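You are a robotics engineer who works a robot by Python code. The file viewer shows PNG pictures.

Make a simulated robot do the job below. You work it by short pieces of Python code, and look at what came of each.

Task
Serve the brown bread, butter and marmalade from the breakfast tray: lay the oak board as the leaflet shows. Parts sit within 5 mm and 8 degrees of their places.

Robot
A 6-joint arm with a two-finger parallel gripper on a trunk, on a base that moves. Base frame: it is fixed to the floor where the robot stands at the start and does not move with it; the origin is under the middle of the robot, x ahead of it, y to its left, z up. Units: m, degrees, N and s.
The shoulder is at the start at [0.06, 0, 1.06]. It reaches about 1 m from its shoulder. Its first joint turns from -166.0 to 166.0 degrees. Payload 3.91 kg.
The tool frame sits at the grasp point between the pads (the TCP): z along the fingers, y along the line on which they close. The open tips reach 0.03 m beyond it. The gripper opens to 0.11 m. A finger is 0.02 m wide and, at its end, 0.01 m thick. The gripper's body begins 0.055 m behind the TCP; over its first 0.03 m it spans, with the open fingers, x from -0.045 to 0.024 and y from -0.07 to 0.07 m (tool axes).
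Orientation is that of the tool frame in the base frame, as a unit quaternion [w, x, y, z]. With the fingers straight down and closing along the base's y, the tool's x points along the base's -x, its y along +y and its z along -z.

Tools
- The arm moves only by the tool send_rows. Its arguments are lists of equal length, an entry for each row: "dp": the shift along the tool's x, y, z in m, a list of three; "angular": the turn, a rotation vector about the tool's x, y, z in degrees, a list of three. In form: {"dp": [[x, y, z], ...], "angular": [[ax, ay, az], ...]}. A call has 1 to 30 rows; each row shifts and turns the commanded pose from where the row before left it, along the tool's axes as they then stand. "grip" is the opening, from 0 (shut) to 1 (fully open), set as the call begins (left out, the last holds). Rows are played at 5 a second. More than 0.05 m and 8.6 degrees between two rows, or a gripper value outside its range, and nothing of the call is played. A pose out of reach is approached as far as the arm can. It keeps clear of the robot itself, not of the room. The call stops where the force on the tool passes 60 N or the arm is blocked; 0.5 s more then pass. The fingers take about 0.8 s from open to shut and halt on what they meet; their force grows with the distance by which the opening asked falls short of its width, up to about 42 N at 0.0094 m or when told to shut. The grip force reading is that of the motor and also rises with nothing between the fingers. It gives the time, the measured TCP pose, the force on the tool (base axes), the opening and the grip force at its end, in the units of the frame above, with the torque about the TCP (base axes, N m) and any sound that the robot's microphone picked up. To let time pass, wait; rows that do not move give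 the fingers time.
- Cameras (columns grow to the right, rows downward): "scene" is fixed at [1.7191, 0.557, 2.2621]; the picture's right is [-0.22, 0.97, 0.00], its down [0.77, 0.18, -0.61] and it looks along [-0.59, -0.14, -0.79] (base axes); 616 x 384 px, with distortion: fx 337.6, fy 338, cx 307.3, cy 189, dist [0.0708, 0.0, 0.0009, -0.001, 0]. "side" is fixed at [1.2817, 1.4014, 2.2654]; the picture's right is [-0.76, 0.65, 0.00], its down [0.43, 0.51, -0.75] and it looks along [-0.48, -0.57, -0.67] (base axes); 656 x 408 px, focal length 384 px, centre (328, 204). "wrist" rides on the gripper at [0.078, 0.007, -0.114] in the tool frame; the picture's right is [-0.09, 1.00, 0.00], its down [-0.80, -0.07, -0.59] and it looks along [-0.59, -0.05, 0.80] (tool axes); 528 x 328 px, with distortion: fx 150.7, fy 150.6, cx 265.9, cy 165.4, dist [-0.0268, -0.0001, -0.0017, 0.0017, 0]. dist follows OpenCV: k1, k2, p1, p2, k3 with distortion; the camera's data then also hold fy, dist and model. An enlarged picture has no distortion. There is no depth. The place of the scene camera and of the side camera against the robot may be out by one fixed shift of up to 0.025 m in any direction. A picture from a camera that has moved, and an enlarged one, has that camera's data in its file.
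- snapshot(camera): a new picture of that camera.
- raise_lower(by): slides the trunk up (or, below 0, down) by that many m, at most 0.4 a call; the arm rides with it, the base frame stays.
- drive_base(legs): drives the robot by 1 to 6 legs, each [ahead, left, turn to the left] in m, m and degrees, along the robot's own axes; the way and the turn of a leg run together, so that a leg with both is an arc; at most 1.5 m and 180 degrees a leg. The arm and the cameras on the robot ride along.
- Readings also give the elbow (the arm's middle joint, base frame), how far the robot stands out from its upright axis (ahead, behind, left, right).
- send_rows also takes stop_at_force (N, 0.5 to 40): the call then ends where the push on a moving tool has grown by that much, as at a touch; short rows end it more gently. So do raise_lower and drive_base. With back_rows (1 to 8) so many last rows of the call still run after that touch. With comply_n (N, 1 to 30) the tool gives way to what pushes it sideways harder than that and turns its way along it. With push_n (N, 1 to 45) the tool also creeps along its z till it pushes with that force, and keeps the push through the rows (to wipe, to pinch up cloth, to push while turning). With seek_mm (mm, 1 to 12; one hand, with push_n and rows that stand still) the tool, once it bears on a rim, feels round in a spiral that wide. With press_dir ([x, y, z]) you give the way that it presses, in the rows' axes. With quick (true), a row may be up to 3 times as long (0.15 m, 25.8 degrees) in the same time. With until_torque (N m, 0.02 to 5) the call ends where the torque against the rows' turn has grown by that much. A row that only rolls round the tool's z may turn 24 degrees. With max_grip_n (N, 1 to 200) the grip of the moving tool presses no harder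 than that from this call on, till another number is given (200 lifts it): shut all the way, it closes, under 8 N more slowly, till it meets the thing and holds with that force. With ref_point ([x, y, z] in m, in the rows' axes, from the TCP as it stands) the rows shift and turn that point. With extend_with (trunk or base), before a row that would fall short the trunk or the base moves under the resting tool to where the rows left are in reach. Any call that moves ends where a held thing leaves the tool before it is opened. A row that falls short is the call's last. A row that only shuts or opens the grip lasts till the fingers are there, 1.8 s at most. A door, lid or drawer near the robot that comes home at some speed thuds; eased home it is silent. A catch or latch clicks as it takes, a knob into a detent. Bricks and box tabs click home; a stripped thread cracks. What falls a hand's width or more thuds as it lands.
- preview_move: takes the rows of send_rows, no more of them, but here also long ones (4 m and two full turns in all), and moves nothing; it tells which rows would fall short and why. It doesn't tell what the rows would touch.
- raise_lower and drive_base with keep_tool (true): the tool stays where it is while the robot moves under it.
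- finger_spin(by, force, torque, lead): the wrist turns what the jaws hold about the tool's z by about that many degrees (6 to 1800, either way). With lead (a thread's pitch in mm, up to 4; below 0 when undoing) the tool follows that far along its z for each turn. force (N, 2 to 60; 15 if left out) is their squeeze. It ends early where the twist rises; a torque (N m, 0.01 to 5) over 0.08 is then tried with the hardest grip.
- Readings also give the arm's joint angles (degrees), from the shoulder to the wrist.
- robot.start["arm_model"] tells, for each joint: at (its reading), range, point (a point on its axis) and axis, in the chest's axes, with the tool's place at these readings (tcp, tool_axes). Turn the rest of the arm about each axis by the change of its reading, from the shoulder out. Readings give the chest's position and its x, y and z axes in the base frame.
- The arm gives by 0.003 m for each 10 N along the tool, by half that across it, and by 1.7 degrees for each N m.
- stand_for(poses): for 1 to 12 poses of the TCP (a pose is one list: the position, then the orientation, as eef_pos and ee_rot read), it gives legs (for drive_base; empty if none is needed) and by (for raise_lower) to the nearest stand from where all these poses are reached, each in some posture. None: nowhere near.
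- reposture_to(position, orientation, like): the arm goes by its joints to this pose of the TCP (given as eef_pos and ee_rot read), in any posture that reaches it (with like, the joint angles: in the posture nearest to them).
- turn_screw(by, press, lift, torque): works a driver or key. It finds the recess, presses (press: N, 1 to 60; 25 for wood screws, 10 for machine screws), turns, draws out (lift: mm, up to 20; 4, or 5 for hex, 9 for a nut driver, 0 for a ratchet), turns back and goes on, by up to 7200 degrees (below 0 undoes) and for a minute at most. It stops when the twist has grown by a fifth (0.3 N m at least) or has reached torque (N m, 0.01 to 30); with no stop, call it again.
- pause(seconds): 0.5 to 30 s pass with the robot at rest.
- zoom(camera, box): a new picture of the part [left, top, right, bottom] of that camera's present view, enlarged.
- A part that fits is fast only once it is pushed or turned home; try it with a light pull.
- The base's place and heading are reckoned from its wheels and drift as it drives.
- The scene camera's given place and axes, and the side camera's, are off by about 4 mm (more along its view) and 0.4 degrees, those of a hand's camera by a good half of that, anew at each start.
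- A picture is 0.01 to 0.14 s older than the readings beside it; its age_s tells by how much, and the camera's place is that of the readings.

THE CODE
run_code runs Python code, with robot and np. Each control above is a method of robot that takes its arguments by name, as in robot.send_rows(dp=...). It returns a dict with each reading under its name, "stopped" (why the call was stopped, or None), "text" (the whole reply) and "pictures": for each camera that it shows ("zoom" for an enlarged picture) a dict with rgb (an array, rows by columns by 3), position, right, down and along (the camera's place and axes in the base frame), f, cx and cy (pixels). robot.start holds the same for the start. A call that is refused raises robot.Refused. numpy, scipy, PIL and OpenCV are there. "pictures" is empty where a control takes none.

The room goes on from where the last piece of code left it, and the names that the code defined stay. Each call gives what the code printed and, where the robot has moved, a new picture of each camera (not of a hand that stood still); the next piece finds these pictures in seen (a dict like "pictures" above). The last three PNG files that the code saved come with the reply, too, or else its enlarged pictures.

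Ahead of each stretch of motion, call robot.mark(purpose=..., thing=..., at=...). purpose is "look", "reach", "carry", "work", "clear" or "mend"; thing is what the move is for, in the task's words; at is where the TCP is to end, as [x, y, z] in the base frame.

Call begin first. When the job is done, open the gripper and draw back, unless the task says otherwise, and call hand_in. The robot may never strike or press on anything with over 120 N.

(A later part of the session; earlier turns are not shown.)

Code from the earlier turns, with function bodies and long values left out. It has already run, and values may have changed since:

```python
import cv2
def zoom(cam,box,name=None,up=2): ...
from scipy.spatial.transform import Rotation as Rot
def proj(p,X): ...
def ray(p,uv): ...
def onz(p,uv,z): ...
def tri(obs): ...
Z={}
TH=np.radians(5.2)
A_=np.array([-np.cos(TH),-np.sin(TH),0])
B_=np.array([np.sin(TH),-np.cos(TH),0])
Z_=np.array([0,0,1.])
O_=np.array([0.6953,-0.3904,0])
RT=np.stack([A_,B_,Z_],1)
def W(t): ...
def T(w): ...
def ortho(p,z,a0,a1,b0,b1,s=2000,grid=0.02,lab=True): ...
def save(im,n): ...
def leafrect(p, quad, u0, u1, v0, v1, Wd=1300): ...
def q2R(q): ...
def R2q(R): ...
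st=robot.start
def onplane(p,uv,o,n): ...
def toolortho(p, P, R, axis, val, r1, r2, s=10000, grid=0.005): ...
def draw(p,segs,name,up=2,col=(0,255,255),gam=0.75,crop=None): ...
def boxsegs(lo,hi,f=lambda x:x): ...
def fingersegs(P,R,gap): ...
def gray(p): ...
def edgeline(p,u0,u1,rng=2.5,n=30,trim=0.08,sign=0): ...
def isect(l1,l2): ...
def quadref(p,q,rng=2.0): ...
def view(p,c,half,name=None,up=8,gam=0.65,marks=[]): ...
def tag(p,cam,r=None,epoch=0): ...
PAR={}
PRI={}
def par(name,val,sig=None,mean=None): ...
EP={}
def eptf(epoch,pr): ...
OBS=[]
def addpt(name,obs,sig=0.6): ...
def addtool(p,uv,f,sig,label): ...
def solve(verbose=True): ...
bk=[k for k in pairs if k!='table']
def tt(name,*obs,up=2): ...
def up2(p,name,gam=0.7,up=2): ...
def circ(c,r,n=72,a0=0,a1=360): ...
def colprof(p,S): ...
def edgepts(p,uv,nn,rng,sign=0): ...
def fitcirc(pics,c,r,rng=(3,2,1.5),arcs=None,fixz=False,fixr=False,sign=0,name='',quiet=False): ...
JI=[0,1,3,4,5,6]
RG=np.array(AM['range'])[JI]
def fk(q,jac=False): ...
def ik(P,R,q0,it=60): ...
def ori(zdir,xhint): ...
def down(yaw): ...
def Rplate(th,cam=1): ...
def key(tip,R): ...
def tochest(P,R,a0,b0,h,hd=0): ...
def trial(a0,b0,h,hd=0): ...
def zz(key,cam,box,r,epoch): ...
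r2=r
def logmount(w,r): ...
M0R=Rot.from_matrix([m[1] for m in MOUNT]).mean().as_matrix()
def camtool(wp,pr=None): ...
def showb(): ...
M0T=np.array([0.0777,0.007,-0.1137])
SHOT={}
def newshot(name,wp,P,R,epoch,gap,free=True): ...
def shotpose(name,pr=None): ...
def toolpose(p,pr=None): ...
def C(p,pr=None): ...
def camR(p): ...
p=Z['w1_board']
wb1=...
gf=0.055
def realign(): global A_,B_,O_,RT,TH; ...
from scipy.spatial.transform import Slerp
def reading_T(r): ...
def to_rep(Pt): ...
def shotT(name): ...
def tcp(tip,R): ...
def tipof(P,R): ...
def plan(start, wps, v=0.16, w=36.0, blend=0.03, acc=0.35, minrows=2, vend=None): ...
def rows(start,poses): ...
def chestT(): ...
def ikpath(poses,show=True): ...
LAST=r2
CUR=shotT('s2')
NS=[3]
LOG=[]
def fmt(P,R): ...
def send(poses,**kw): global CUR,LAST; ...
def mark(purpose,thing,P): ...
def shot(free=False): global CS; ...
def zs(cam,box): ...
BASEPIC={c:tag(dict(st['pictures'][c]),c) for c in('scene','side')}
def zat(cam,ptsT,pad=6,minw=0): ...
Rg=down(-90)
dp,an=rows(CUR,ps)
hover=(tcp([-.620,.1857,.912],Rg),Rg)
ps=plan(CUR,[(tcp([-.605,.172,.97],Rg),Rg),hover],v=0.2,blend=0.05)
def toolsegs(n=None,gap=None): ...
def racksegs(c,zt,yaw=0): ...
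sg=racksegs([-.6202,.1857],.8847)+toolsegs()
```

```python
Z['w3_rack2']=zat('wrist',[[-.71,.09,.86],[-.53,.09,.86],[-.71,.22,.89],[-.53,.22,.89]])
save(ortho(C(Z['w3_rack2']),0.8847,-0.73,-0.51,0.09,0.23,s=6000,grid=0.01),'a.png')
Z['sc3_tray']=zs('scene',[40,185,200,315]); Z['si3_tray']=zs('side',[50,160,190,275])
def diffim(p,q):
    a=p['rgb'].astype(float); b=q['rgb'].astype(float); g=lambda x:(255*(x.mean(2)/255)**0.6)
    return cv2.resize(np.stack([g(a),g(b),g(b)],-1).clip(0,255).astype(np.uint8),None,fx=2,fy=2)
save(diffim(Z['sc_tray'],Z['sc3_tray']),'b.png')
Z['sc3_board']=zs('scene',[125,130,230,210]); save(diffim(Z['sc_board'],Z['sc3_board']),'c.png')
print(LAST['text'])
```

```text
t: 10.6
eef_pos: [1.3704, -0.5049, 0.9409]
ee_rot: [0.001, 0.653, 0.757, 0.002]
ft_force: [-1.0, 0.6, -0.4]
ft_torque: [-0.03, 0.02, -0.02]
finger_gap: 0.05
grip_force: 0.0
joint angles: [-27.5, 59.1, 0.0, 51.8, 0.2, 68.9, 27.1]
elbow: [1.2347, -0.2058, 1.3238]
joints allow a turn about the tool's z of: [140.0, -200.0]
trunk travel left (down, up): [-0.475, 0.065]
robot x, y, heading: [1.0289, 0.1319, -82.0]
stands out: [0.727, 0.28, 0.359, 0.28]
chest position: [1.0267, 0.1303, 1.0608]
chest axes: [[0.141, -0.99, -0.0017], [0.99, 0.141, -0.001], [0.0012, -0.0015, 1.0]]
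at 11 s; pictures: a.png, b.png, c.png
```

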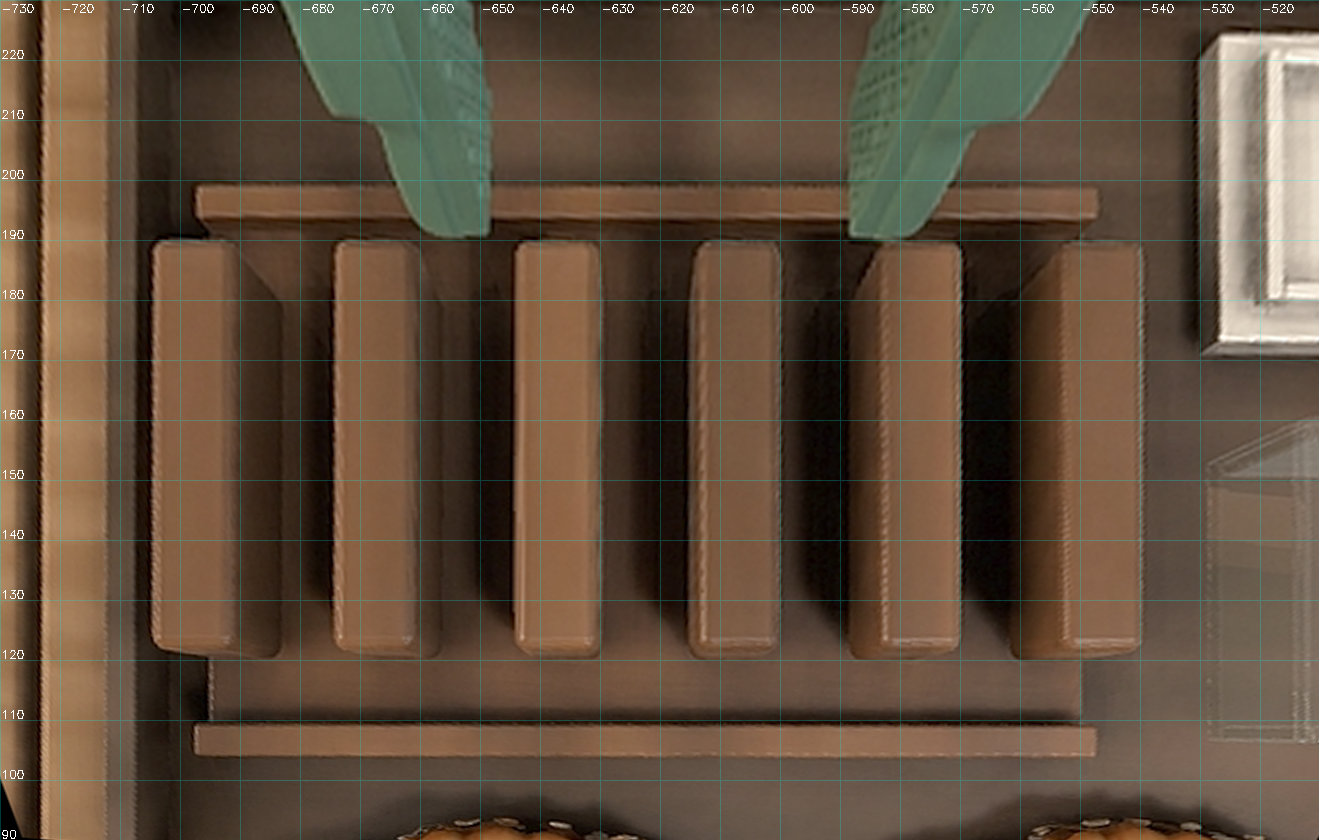

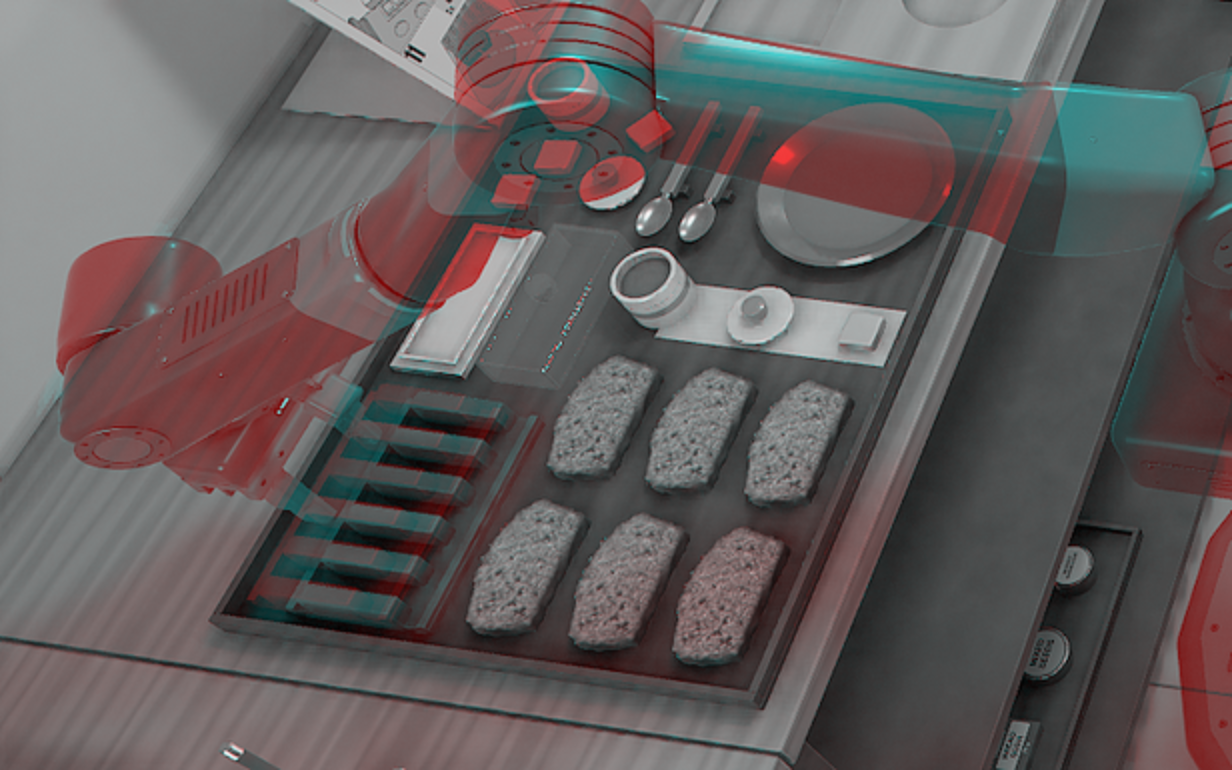

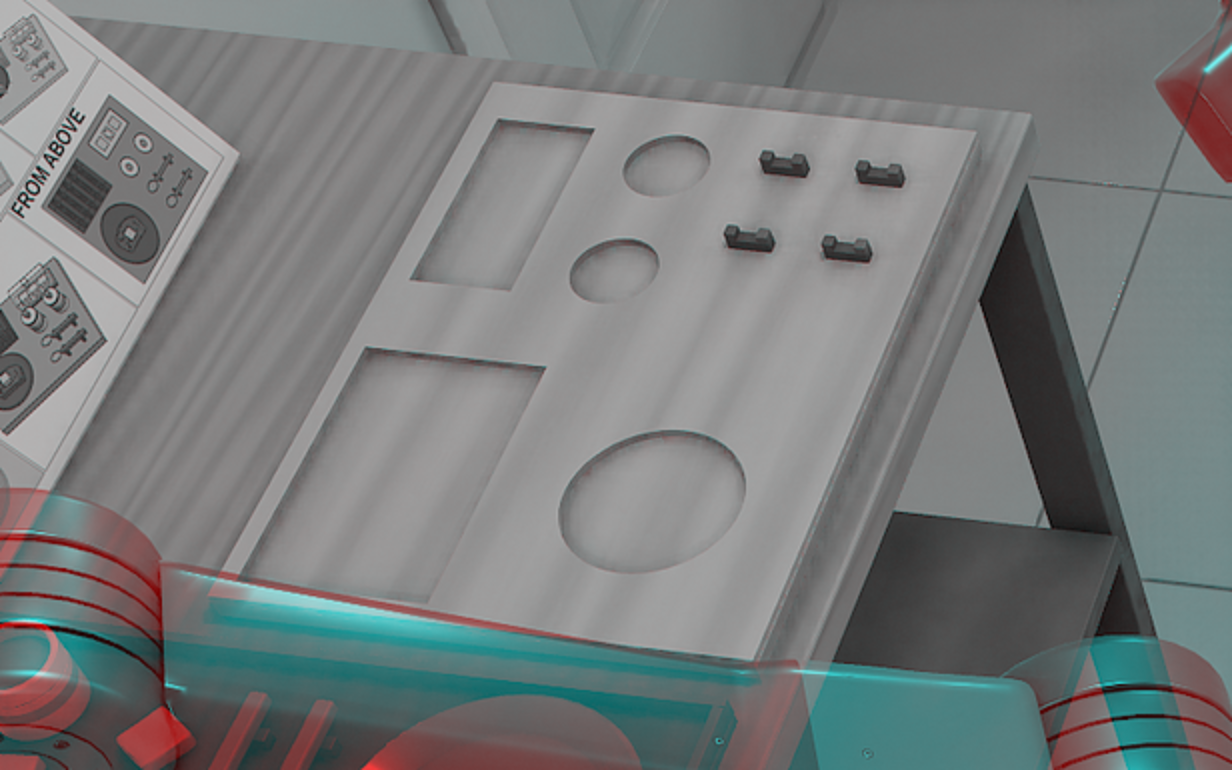

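```python
CUR=shotT(CS)
Rg=down(-90.2); c=[-.6221,.1558]
mark('reach','toast rack',tcp(c+[.868],Rg))
ps=plan(CUR,[(tcp(c+[.897],Rg),Rg),(tcp(c+[.868],Rg),Rg)],v=0.06,acc=0.15,blend=0.008)
r=send(ps)
def hold(n=1): return [CUR]*n
shot(); Z['w4']=zat('wrist',[[-.71,.09,.86],[-.53,.09,.86],[-.71,.22,.89],[-.53,.22,.89]])
r=send(hold(),grip=0,max_grip_n=30)
shot(); Z['w5']=zat('wrist',[[-.71,.09,.86],[-.53,.09,.86],[-.71,.22,.89],[-.53,.22,.89]])
print(fmt(*shotT(CS)))
up2(Z['w4'],'a.png'); save(ortho(C(Z['w5']),0.8847,-0.73,-0.51,0.09,0.23,s=6000,grid=0.01),'b.png')
```

```text
t 12.5 tip [-622.8  153.1  868.2]  yaw 179.84 tilt(a,b) 0.41 0.05 | err [-0.9 -2.7  0.2] [ 0.05 -0.41  0.04] | F [ 0.2 -0.3 -0.2] gap 0.05 gf 0.2 q [-29.3, 59.0, 0.0, 60.3, -0.4, 60.7, 29.1] None ["joints allow a turn about the tool's z of: [140.0, -200.0]"]
t 13.7 tip [-623.1  153.2  868.2]  yaw 179.84 tilt(a,b) 0.32 -0.02 | err [-1.2 -2.6  0.2] [-0.02 -0.32  0.04] | F [0.2 1.2 1.4] gap 0.0437 gf 25.2 q [-29.3, 59.1, 0.0, 60.2, -0.4, 60.9, 29.1] None ['mean force: [0.06, 0.4, 0.36]', "joints allow a turn about the tool's z of: [140.0, -200.0]"]
tip [-622.8  153.8  868.5]  yaw 179.87 tilt(a,b) 0.38 -0.11
at 14 s; pictures: scene, wrist, side, a.png, b.png
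```

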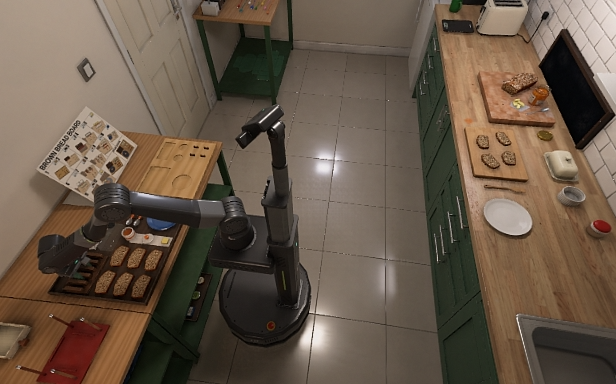

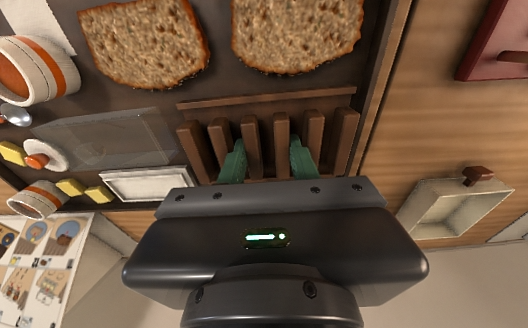

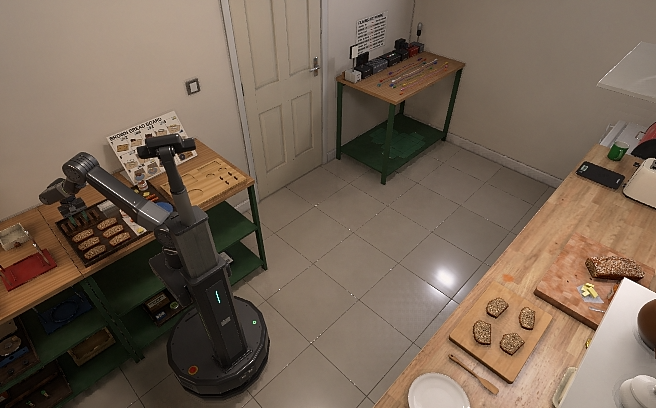

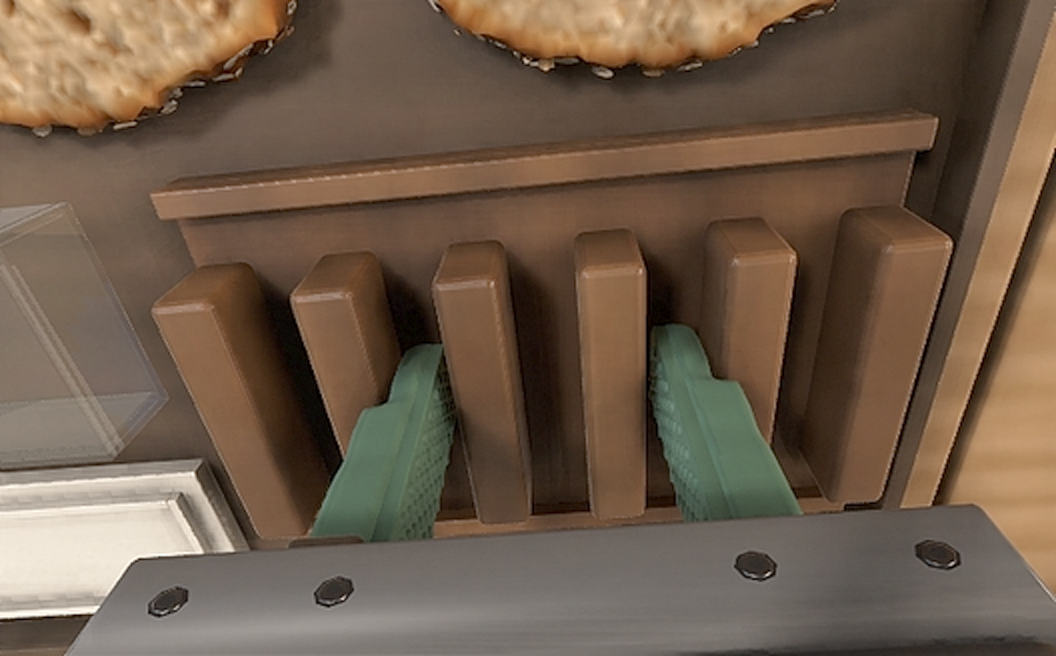

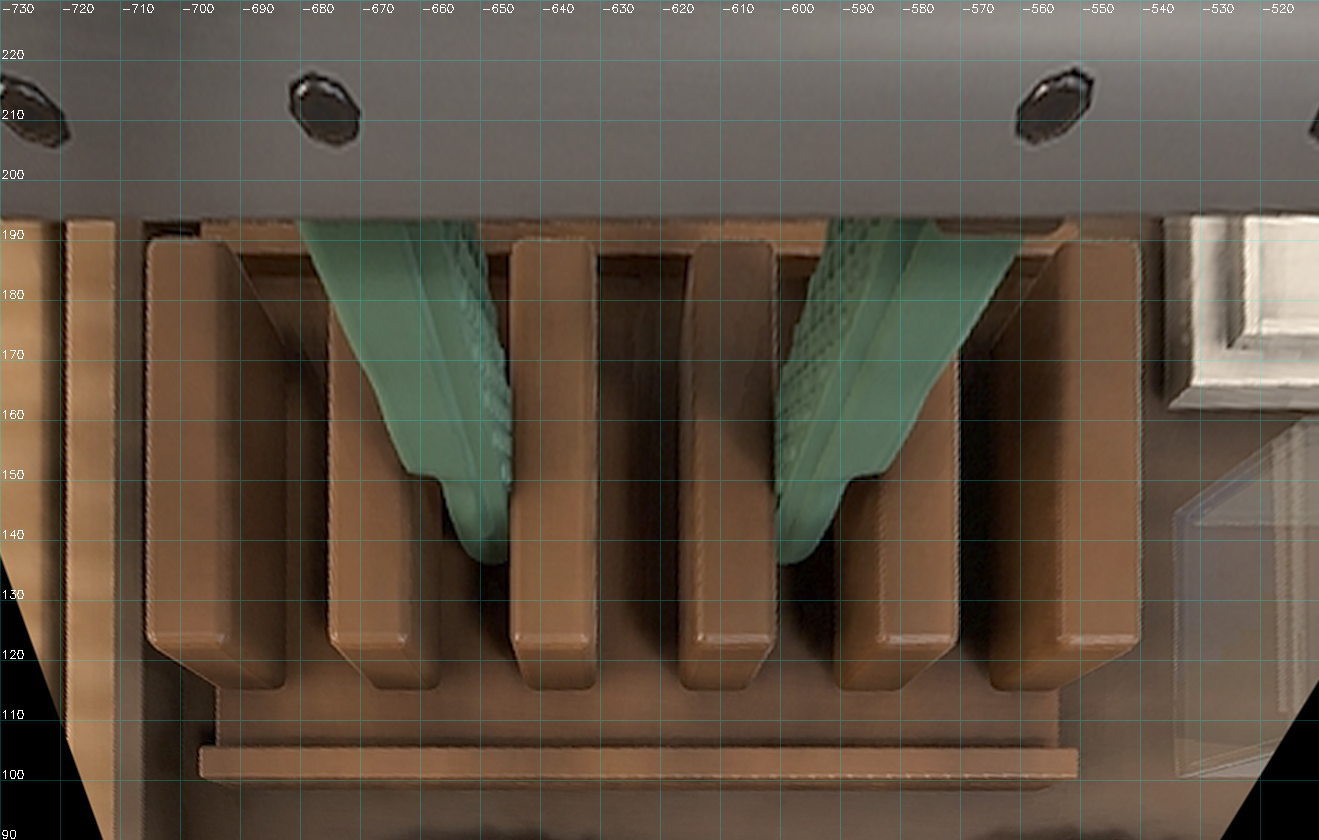

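```python
def comp(A,B): return (A[0]+A[1]@B[0],A[1]@B[1])
def inv(A): return (-A[1].T@A[0],A[1].T)
CUR=comp(hover,comp(inv(shotT('s3')),CUR)); print('cmd',fmt(*CUR))
Rg=down(-90); tg=[-.0999,.0861-.0018]
mark('carry','toast rack',tcp(tg+[.873],Rg))
p0=tipof(*CUR)
ps=plan(CUR,[(tcp([p0[0],p0[1],.945],Rg),Rg),(tcp(tg+[.945],Rg),Rg),(tcp(tg+[.889],Rg),Rg)],v=0.18,acc=0.25,blend=0.03); ikpath(ps)
r=send(ps)
shot(); print(fmt(*shotT(CS)))
Z['w6']=zat('wrist',[[-.2,.01,.868],[0,.01,.868],[-.2,.15,.9],[0,.15,.9]])
Z['w6b']=zat('wrist',[[-.2,.0,.868],[0.18,.0,.868],[-.2,.15,.868],[0.18,.15,.868]])
Z['sc6']=zat('scene',[[-.2,.01,.868],[0,.15,.92]],minw=90)
def rect(c,w,h,z,yaw=0):
    Rz=Rot.from_euler('z',yaw,degrees=True).as_matrix()
    return W(np.array([[-w/2,-h/2,0],[w/2,-h/2,0],[w/2,h/2,0],[-w/2,h/2,0],[-w/2,-h/2,0]])@Rz.T+[c[0],c[1],z])
ZB=.8677
bsegs=[rect([0,0],.3896,.2997,ZB),rect([-.0998,.0861],.1667,.1064,ZB),rect([.1,.1052],.1304,.0605,ZB)]
draw(C(Z['w6']),bsegs,'a.png'); draw(C(Z['w6b']),bsegs,'b.png'); draw(C(Z['sc6']),bsegs+toolsegs(),'c.png')
```

```text
cmd tip [-622.5  153.9  868.3]  yaw 180.00 tilt(a,b) 0.22 0.05
rows 22 end q [ 21.  52.  71.   0.  56. -22.] margin [135.  59.  57. 164.  47. 143.] max step [4. 2. 4. 0. 3. 4.]
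t 19.3 tip [-100.4   85.7  890.7]  yaw 179.91 tilt(a,b) -0.17 -0.15 | err [-0.4  1.5  1.7] [-0.15  0.17 -0.09] | F [ 0.4 -1.  -2.2] gap 0.0437 gf 25.2 q [21.1, 51.9, 0.0, 71.1, 0.0, 57.1, -21.5] None ["joints allow a turn about the tool's z of: [190.0, -150.0]"]
tip [-99.7  85.  890.6]  yaw 179.91 tilt(a,b) -0.13 -0.18
at 19 s; pictures: scene, wrist, side, a.png, b.png, c.png
```

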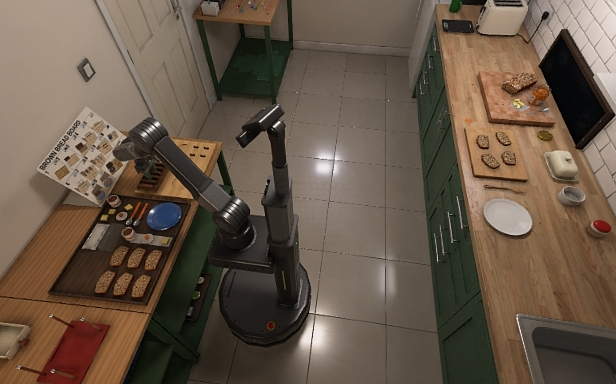

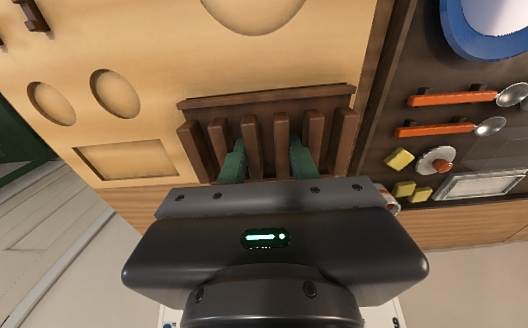

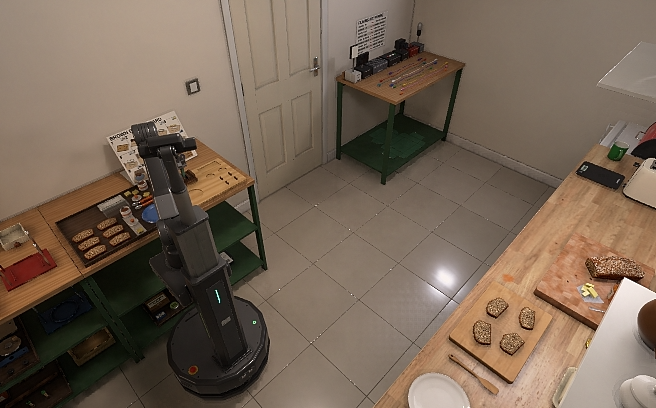

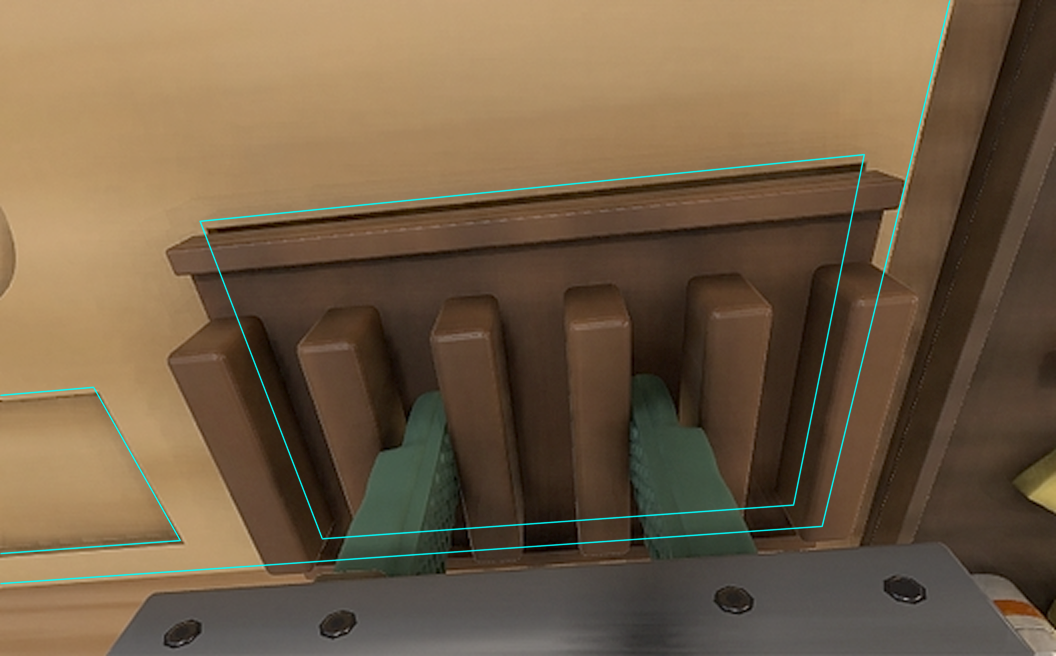

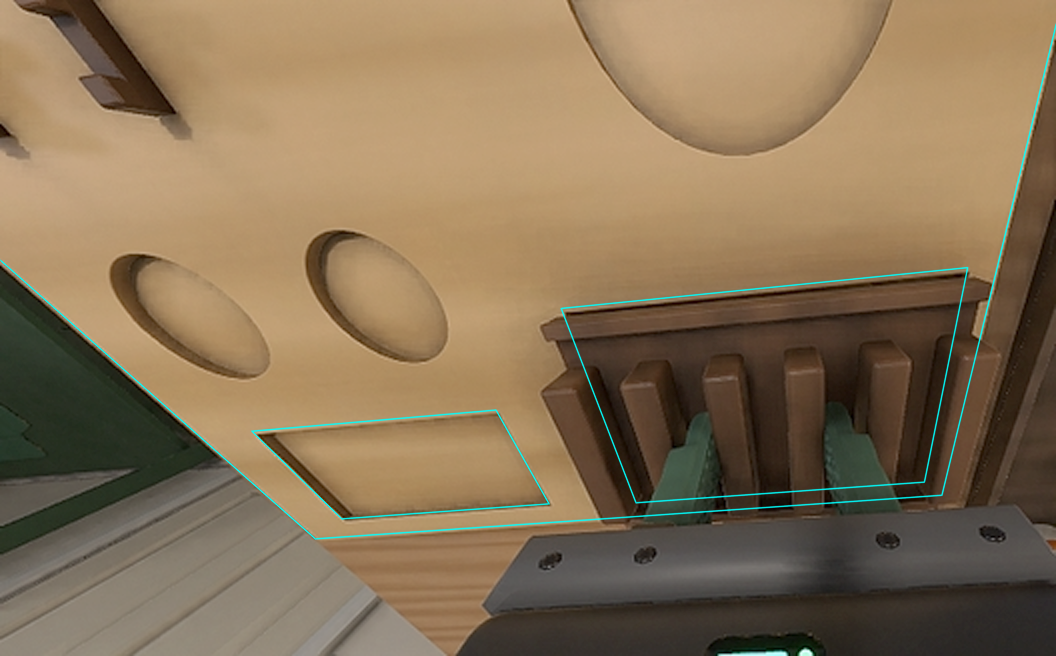

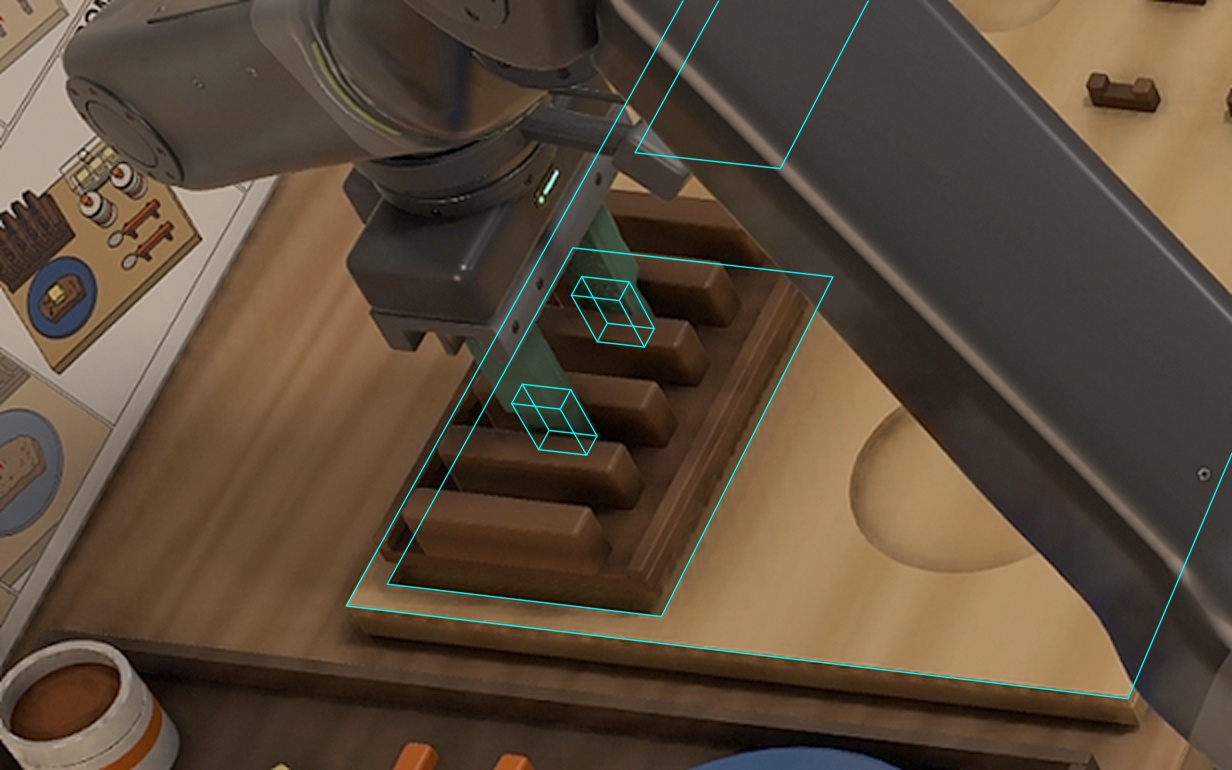

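```python
save(ortho(C(Z['w6']),ZB,-0.215,0.015,0.01,0.06,s=5600,grid=0.01),'a.png')
Z['w6c']=zat('wrist',[[0.02,-.01,.868],[0.18,-.01,.868],[0.02,.15,.868],[0.18,.15,.868]])
save(ortho(C(Z['w6c']),ZB,0.0,0.21,-0.02,0.16,s=5600,grid=0.01),'b.png')
# circles on the board from several cameras
Bp=[Z['sc_board'],Z['si_board'],Z['w2_board'],Z['w1_board']]
cA=fitcirc(Bp,[.0595,.021,ZB],.025,fixz=True,name='potA'); cB=fitcirc(Bp,[.1435,.021,ZB],.025,fixz=True,name='potB'); cP=fitcirc(Bp,[-.1,-.06,ZB],.0495,fixz=True,name='plate')
for p in Bp+[Z['w6c']]:
    fitcirc([p],cA[:3],cA[3],fixz=True,name='A '+p['cam']); fitcirc([p],cB[:3],cB[3],fixz=True,name='B')
# rack in the hand
zt=tipof(*shotT(CS))[2]+0.0172
save(ortho(C(Z['w6']),zt,-0.215,0.015,0.02,0.13,s=5600,grid=0.01),'c.png')
```

```text
potA [ 58.1  22.2 867.7  25.1] med 0.16 [90, 90, 90, 88]
potB [142.2  22.2 867.7  25.1] med 0.17 [90, 88, 90, 90]
plate [-99.7 -59.6 867.7  49.5] med 0.14 [90, 90, 90, 90]
A scene [ 58.2  22.  867.7  25.2] med 0.13 [90]
B [142.3  22.2 867.7  25.1] med 0.12 [90]
A side [ 58.2  22.2 867.7  25.1] med 0.13 [90]
B [142.1  22.4 867.7  25. ] med 0.14 [89]
A wrist [ 58.2  22.2 867.7  25.1] med 0.1 [90]
B [142.3  22.2 867.7  25.1] med 0.1 [90]
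A wrist [ 57.7  22.5 867.7  25.1] med 0.09 [89]
B [141.5  22.4 867.7  25.1] med 0.08 [89]
A wrist [ 57.6  24.  867.7  25.2] med 0.04 [90]
B [141.9  24.1 867.7  25.2] med 0.07 [90]
at 19 s; pictures: a.png, b.png, c.png
```

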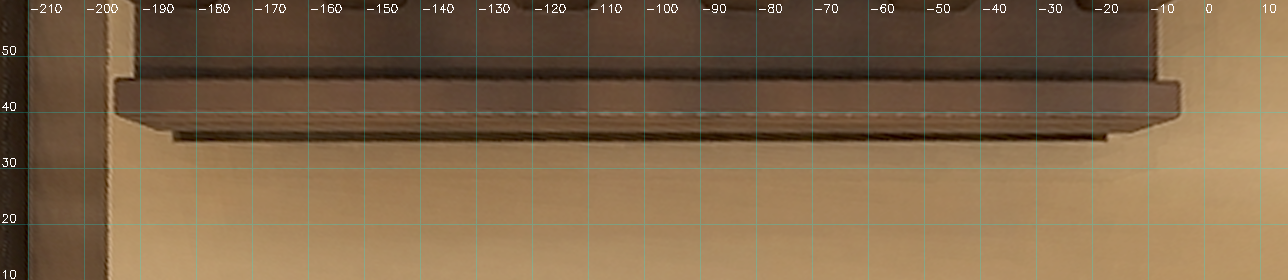

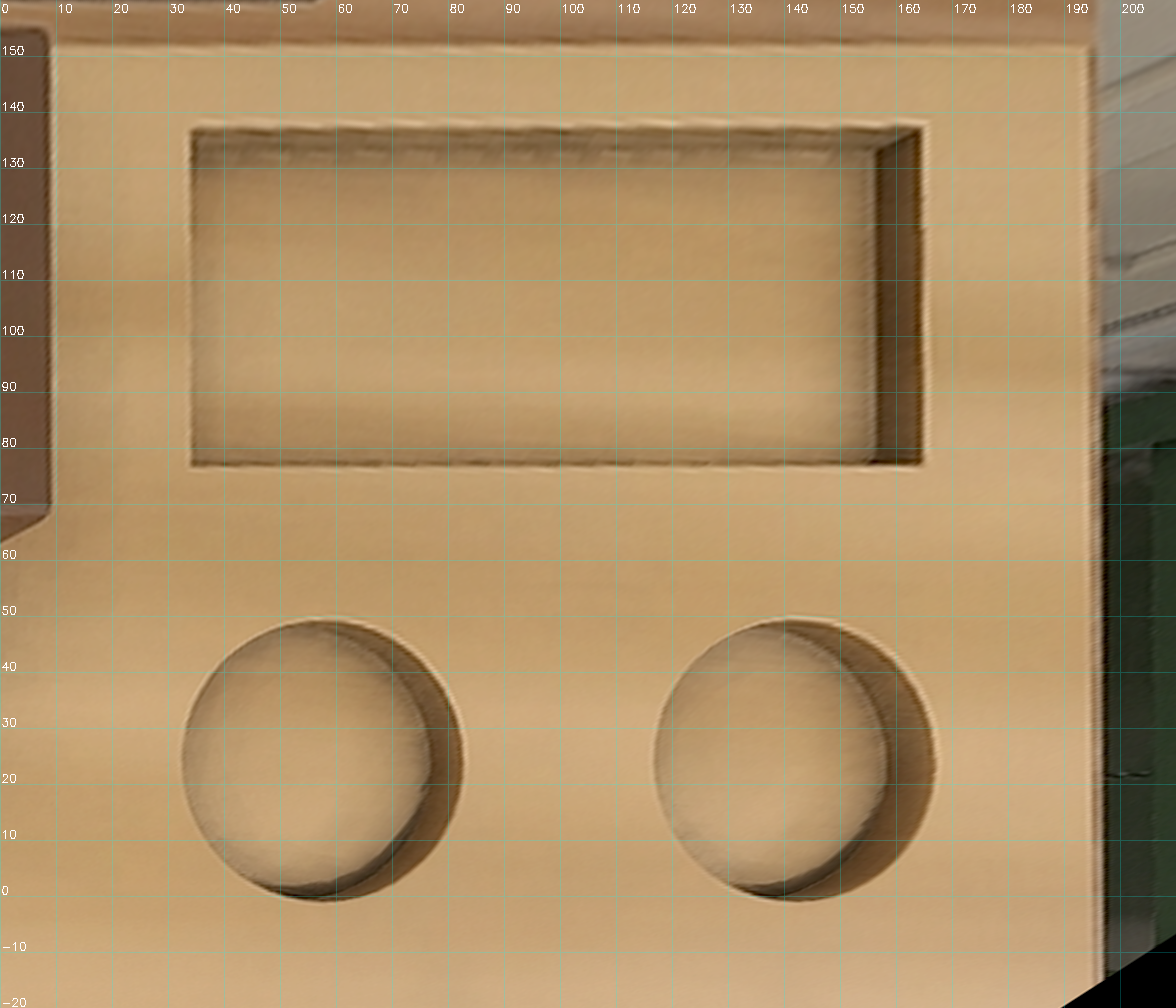

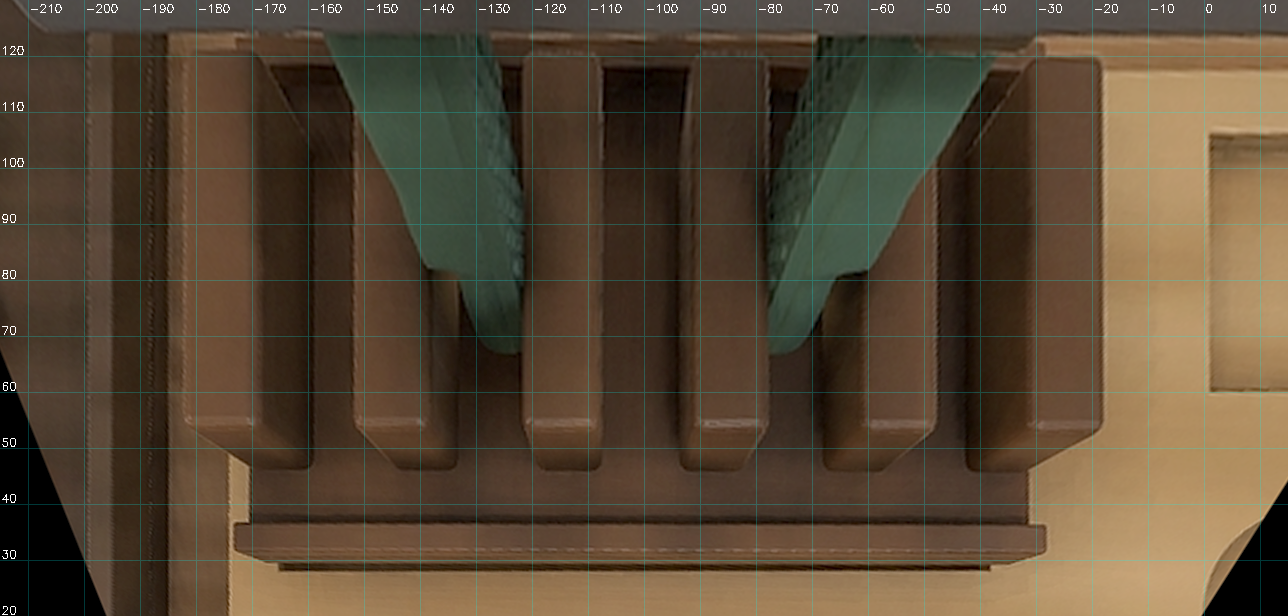

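```python
def shift(d,base=None,rz=0):
    P,R=CUR if base is None else base
    R2=Rot.from_euler('z',rz,degrees=True).as_matrix()@R
    return (tcp(tipof(P,R)+np.array(d,float),R2),R2)
def send(poses,**kw):
    global LAST,CUR,MEAS
    for i in range(0,len(poses),30):
        ch=poses[i:i+30]; dp,an=rows(CUR,ch)
        r=robot.send_rows(dp=dp,angular=an,**kw); LAST=r; m=reading_T(r); MEAS=m
        extra=[l for l in r['text'].split('\n') if not l.startswith(('t:','eef_pos','ee_rot','ft_','finger_gap','grip_force','joint angles','elbow','trunk travel','robot x','stands out','chest','joints allow'))]
        err=(tipof(*m)-tipof(*ch[-1]))*1000; er=np.degrees(Rot.from_matrix(m[1]@ch[-1][1].T).as_rotvec()); LOG.append((ch[-1],m))
        Re,_=eptf(2,PAR)
        print('t',r['t'],fmt(*m),'| err',err.round(1),er.round(2),'| F',(RT.T@Re@np.array(r['ft_force'])).round(1),'gap',r['finger_gap'],'gf',r['grip_force'],'q',r['joint angles'],r['stopped'],extra)
        if r['stopped'] or np.linalg.norm(err)>6: CUR=m; return r
        CUR=ch[-1]
    return r
ps=plan(CUR,[shift([-.0008,.0013,-.006]),shift([-.0008,.0013,-.019])],v=0.02,acc=0.1,blend=0.002)
r=send(ps,stop_at_force=4)
shot(); print(fmt(*shotT(CS)))
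Z['w7']=zat('wrist',[[-.2,.01,.868],[0,.01,.868],[-.2,.15,.89],[0,.15,.89]]); Z['sc7']=zat('scene',[[-.2,.01,.868],[0,.15,.92]],minw=90)
up2(Z['w7'],'a.png'); up2(Z['sc7'],'b.png')
```

```text
t 21.2 tip [-100.6   87.2  875. ]  yaw 179.84 tilt(a,b) 0.22 -0.26 | err [0.1 1.6 5. ] [-0.26 -0.22 -0.16] | F [-1.  -1.3  1.1] gap 0.0437 gf 25.0 q [20.9, 53.5, 0.0, 71.3, -0.3, 55.2, -21.1] stopped in row 6: the force on the tool changed by as much as was asked; the commanded pose now lies on the row's line, as far along as the tool got ["stopped in row 6: the force on the tool changed by as much as was asked; the commanded pose now lies on the row's line, as far along as the tool got"]
tip [-100.7   87.2  874.3]  yaw 179.85 tilt(a,b) 0.21 -0.17
at 21 s; pictures: scene, wrist, side, a.png, b.png
```

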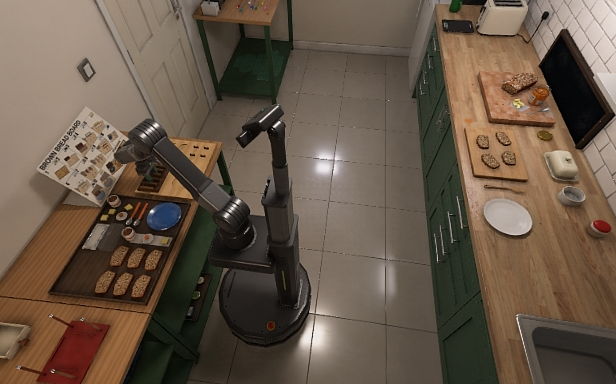

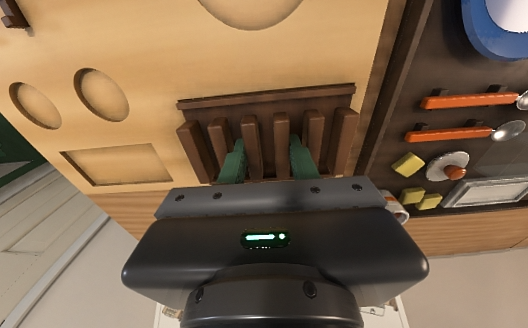

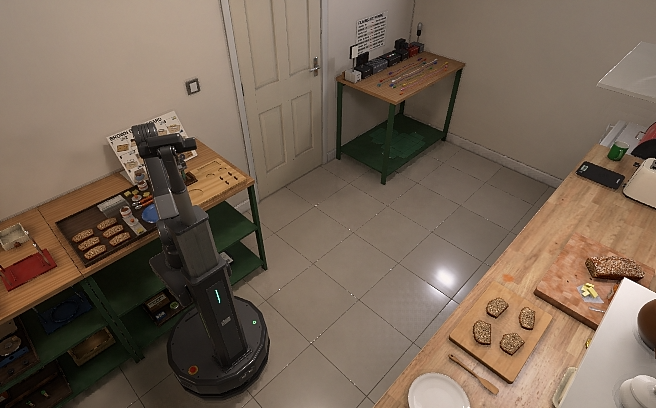

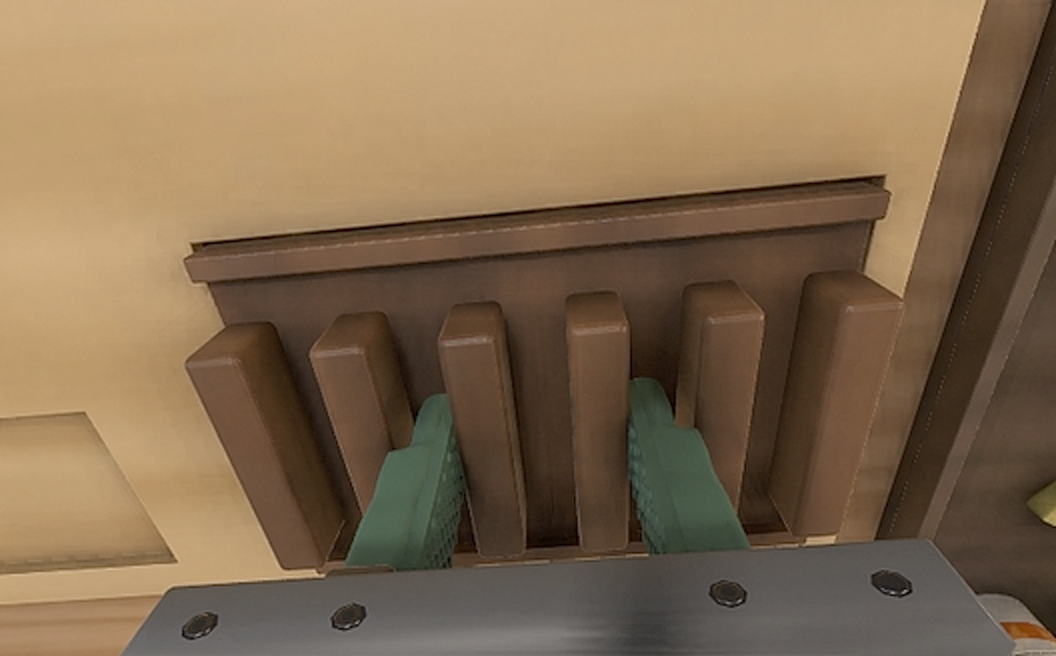

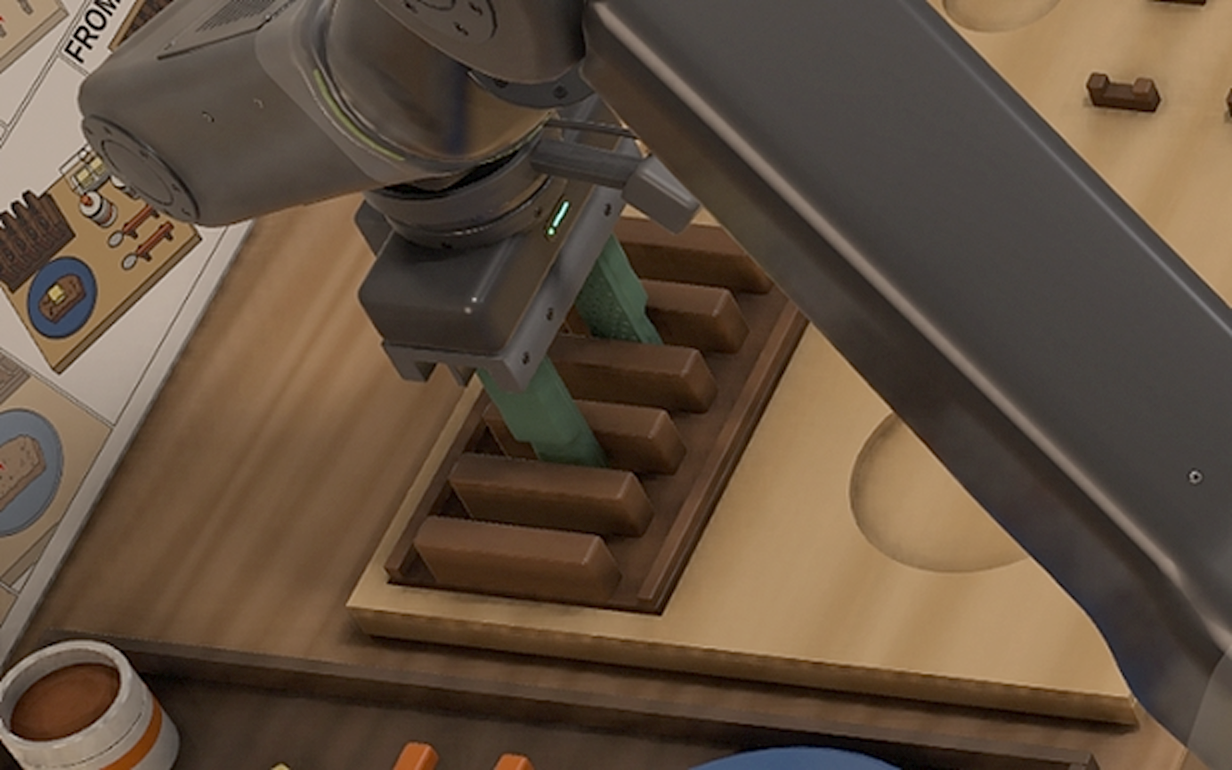

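```python
CUR=(np.array([ps[-1][0][0],ps[-1][0][1],0.8743+0.03-0.0012]),ps[-1][1])
def addcirc(name,p,c,r,sig=0.5,**kw):
    x=fitcirc([p],c,r,fixz=True,quiet=True,**kw); uv=proj(C(p),W(x[:3]))
    if name not in PAR: par(name,W(x[:3]))
    OBS.append((p,uv,(lambda pr,n=name:pr[n]),sig,name)); return x
def addT(name,p,xyz,sig=0.7):
    if name not in PAR: par(name,W(xyz))
    OBS.append((p,proj(C(p),W(xyz)),(lambda pr,n=name:pr[n]),sig,name))
def freeshot(n): par('pose_'+n,np.zeros(6),np.array([.0006]*3+[.001]*3))
freeshot('s6'); freeshot('s4')
for p in Bp+[Z['w6c']]:
    addcirc('cA',p,cA[:3]+(np.array([0,.002,0]) if p is Z['w6c'] else 0),cA[3]); addcirc('cB',p,cB[:3]+(np.array([0,.002,0]) if p is Z['w6c'] else 0),cB[3])
for p in Bp: addcirc('cP',p,cP[:3],cP[3])
bk+=['cA','cB','cP']
for k,(x,y) in {'dBL':(191,129),'dBR':(922,126),'dFL':(190,467),'dFR':(923,465)}.items(): addT(k,Z['w6c'],[x/5600,.16-y/5600,ZB],0.8)
addT('rFL',Z['w6'],[-.215+173/5600,.06-141.5/5600,ZB]); addT('rFR',Z['w6'],[-.215+1107/5600,.06-141.5/5600,ZB])
# round things on the tray
M=[Z['sc_mid'],Z['si_mid']]
RND={}
for n,a,b,rr in [('plate',(968,303),(895,505),.078),('pot1',(547,485),(448,467),.024),('pot2',(378,100),(676,103),.024),('lid1',(779,566),(563,638),.025),('lid2',(484,304),(612,312),.025)]:
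    X,_=tri([(C(M[0]),np.array(a)/2),(C(M[1]),np.array(b)/2)]); x=fitcirc(M+[Z['w2_trayR']],T(X),rr,name=n); RND[n]=x
    for p in M+[Z['w2_trayR']]: addcirc(n,p,x[:3],x[3],0.6)
s=solve(); s=solve(); showb(); print()
for n in RND: print(n,(T(PAR[n])*1000).round(1))
print(fmt(*shotT('s6')))
save(ortho(C(Z['w2_trayL']),0.871,-0.73,-0.47,-0.15,0.11,s=4600,grid=0.01),'a.png')
save(ortho(C(Z['sc_bread']),0.871,-0.73,-0.47,-0.15,0.11,s=4600,grid=0.01),'b.png')
```

```text
plate [-312.4  -54.1  873.1   77.9] med 0.12 [84, 88, 77]
pot1 [-429.4   59.4  897.8   23.7] med 0.18 [90, 88, 81]
pot2 [-265.4  212.1  896.7   24. ] med 0.16 [88, 89, 58]
lid1 [-434.4  -24.2  865.5   24.7] med 0.21 [89, 77, 89]
lid2 [-335.5  145.5  864.8   25. ] med 0.26 [90, 76, 90]
shift [ 3.1  -7.46 -8.75] +- [4.73 4.67 4.49]
scene_t [-2.11  1.69 -0.32] +- [3.33 3.29 3.14]
scene_r [ 2.9  -0.36  2.17] +- [1.46 2.15 2.  ]
side_t [ 2.44 -2.44 -0.46] +- [3.4  3.34 3.14]
side_r [ 0.56 -1.66  1.06] +- [1.52 2.   1.74]
wrist_t [-2.02  0.08 -2.08] +- [0.27 0.48 0.62]
wrist_r [-1.5  -0.78  0.81] +- [1.32 1.46 1.55]
padw [9.46] +- [0.13]
tipz [30.17] +- [0.67]
ep1 [  3.15   2.62   0.08   0.05  -0.03 -14.05] +- [2.16 1.79 0.48 0.49 0.5  3.  ]
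ep2 [ 4.540e+00 -1.550e+00  3.100e-01 -4.000e-02 -2.000e-02 -6.431e+01] +- [2.1  1.69 0.48 0.48 0.48 2.45]
rms 0.46 [('scene', 'f+', [0.1, -3.0], np.float64(3.0)), ('wrist', 'bFL', [-0.9, 1.4], np.float64(2.7))]
shift [ 3.1  -7.46 -8.75] +- [4.73 4.67 4.49]
scene_t [-2.11  1.69 -0.32] +- [3.33 3.29 3.14]
scene_r [ 2.9  -0.36  2.17] +- [1.46 2.15 2.  ]
side_t [ 2.44 -2.44 -0.46] +- [3.4  3.34 3.14]
side_r [ 0.56 -1.66  1.06] +- [1.52 2.   1.74]
wrist_t [-2.02  0.08 -2.08] +- [0.27 0.48 0.62]
wrist_r [-1.5  -0.78  0.81] +- [1.32 1.46 1.55]
padw [9.46] +- [0.13]
tipz [30.17] +- [0.67]
ep1 [  3.15   2.62   0.08   0.05  -0.03 -14.05] +- [2.16 1.79 0.48 0.49 0.5  3.  ]
ep2 [ 4.540e+00 -1.550e+00  3.100e-01 -4.000e-02 -2.000e-02 -6.431e+01] +- [2.1  1.69 0.48 0.48 0.48 2.45]
rms 0.46 [('scene', 'f+', [0.1, -3.0], np.float64(3.0)), ('wrist', 'bFL', [-0.9, 1.4], np.float64(2.7))]
bBL [-195.3  148.7  868.1]; bFL [-194.6 -150.8  868. ]; bFR [ 194.4 -150.3  868.1]; bBR [193.7 148.7 868.2]; rBL [-183.6  138.   868. ]; rFL [-183.3   31.7  868.1]; rFR [-17.   32.  868.1]; rBR [-17.  138.1 867.9]; dBL [ 34.3 134.3 868. ]; dFL [ 34.2  73.9 868.1]; dFR [164.5  74.2 868.1]; dBR [164.5 134.6 868.1]; cA [ 57.6  21.3 868.1]; cB [141.3  21.4 868.1]; cP [-100.   -60.7  868.1]; 
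plate [-312.5  -55.6  873.7]
pot1 [-429.5   57.9  898.1]
pot2 [-265.9  210.3  897.2]
lid1 [-434.4  -25.8  866. ]
lid2 [-335.8  144.1  865.1]
tip [-99.3  82.2 890.5]  yaw 179.86 tilt(a,b) -0.13 -0.17
at 21 s; pictures: a.png, b.png
```

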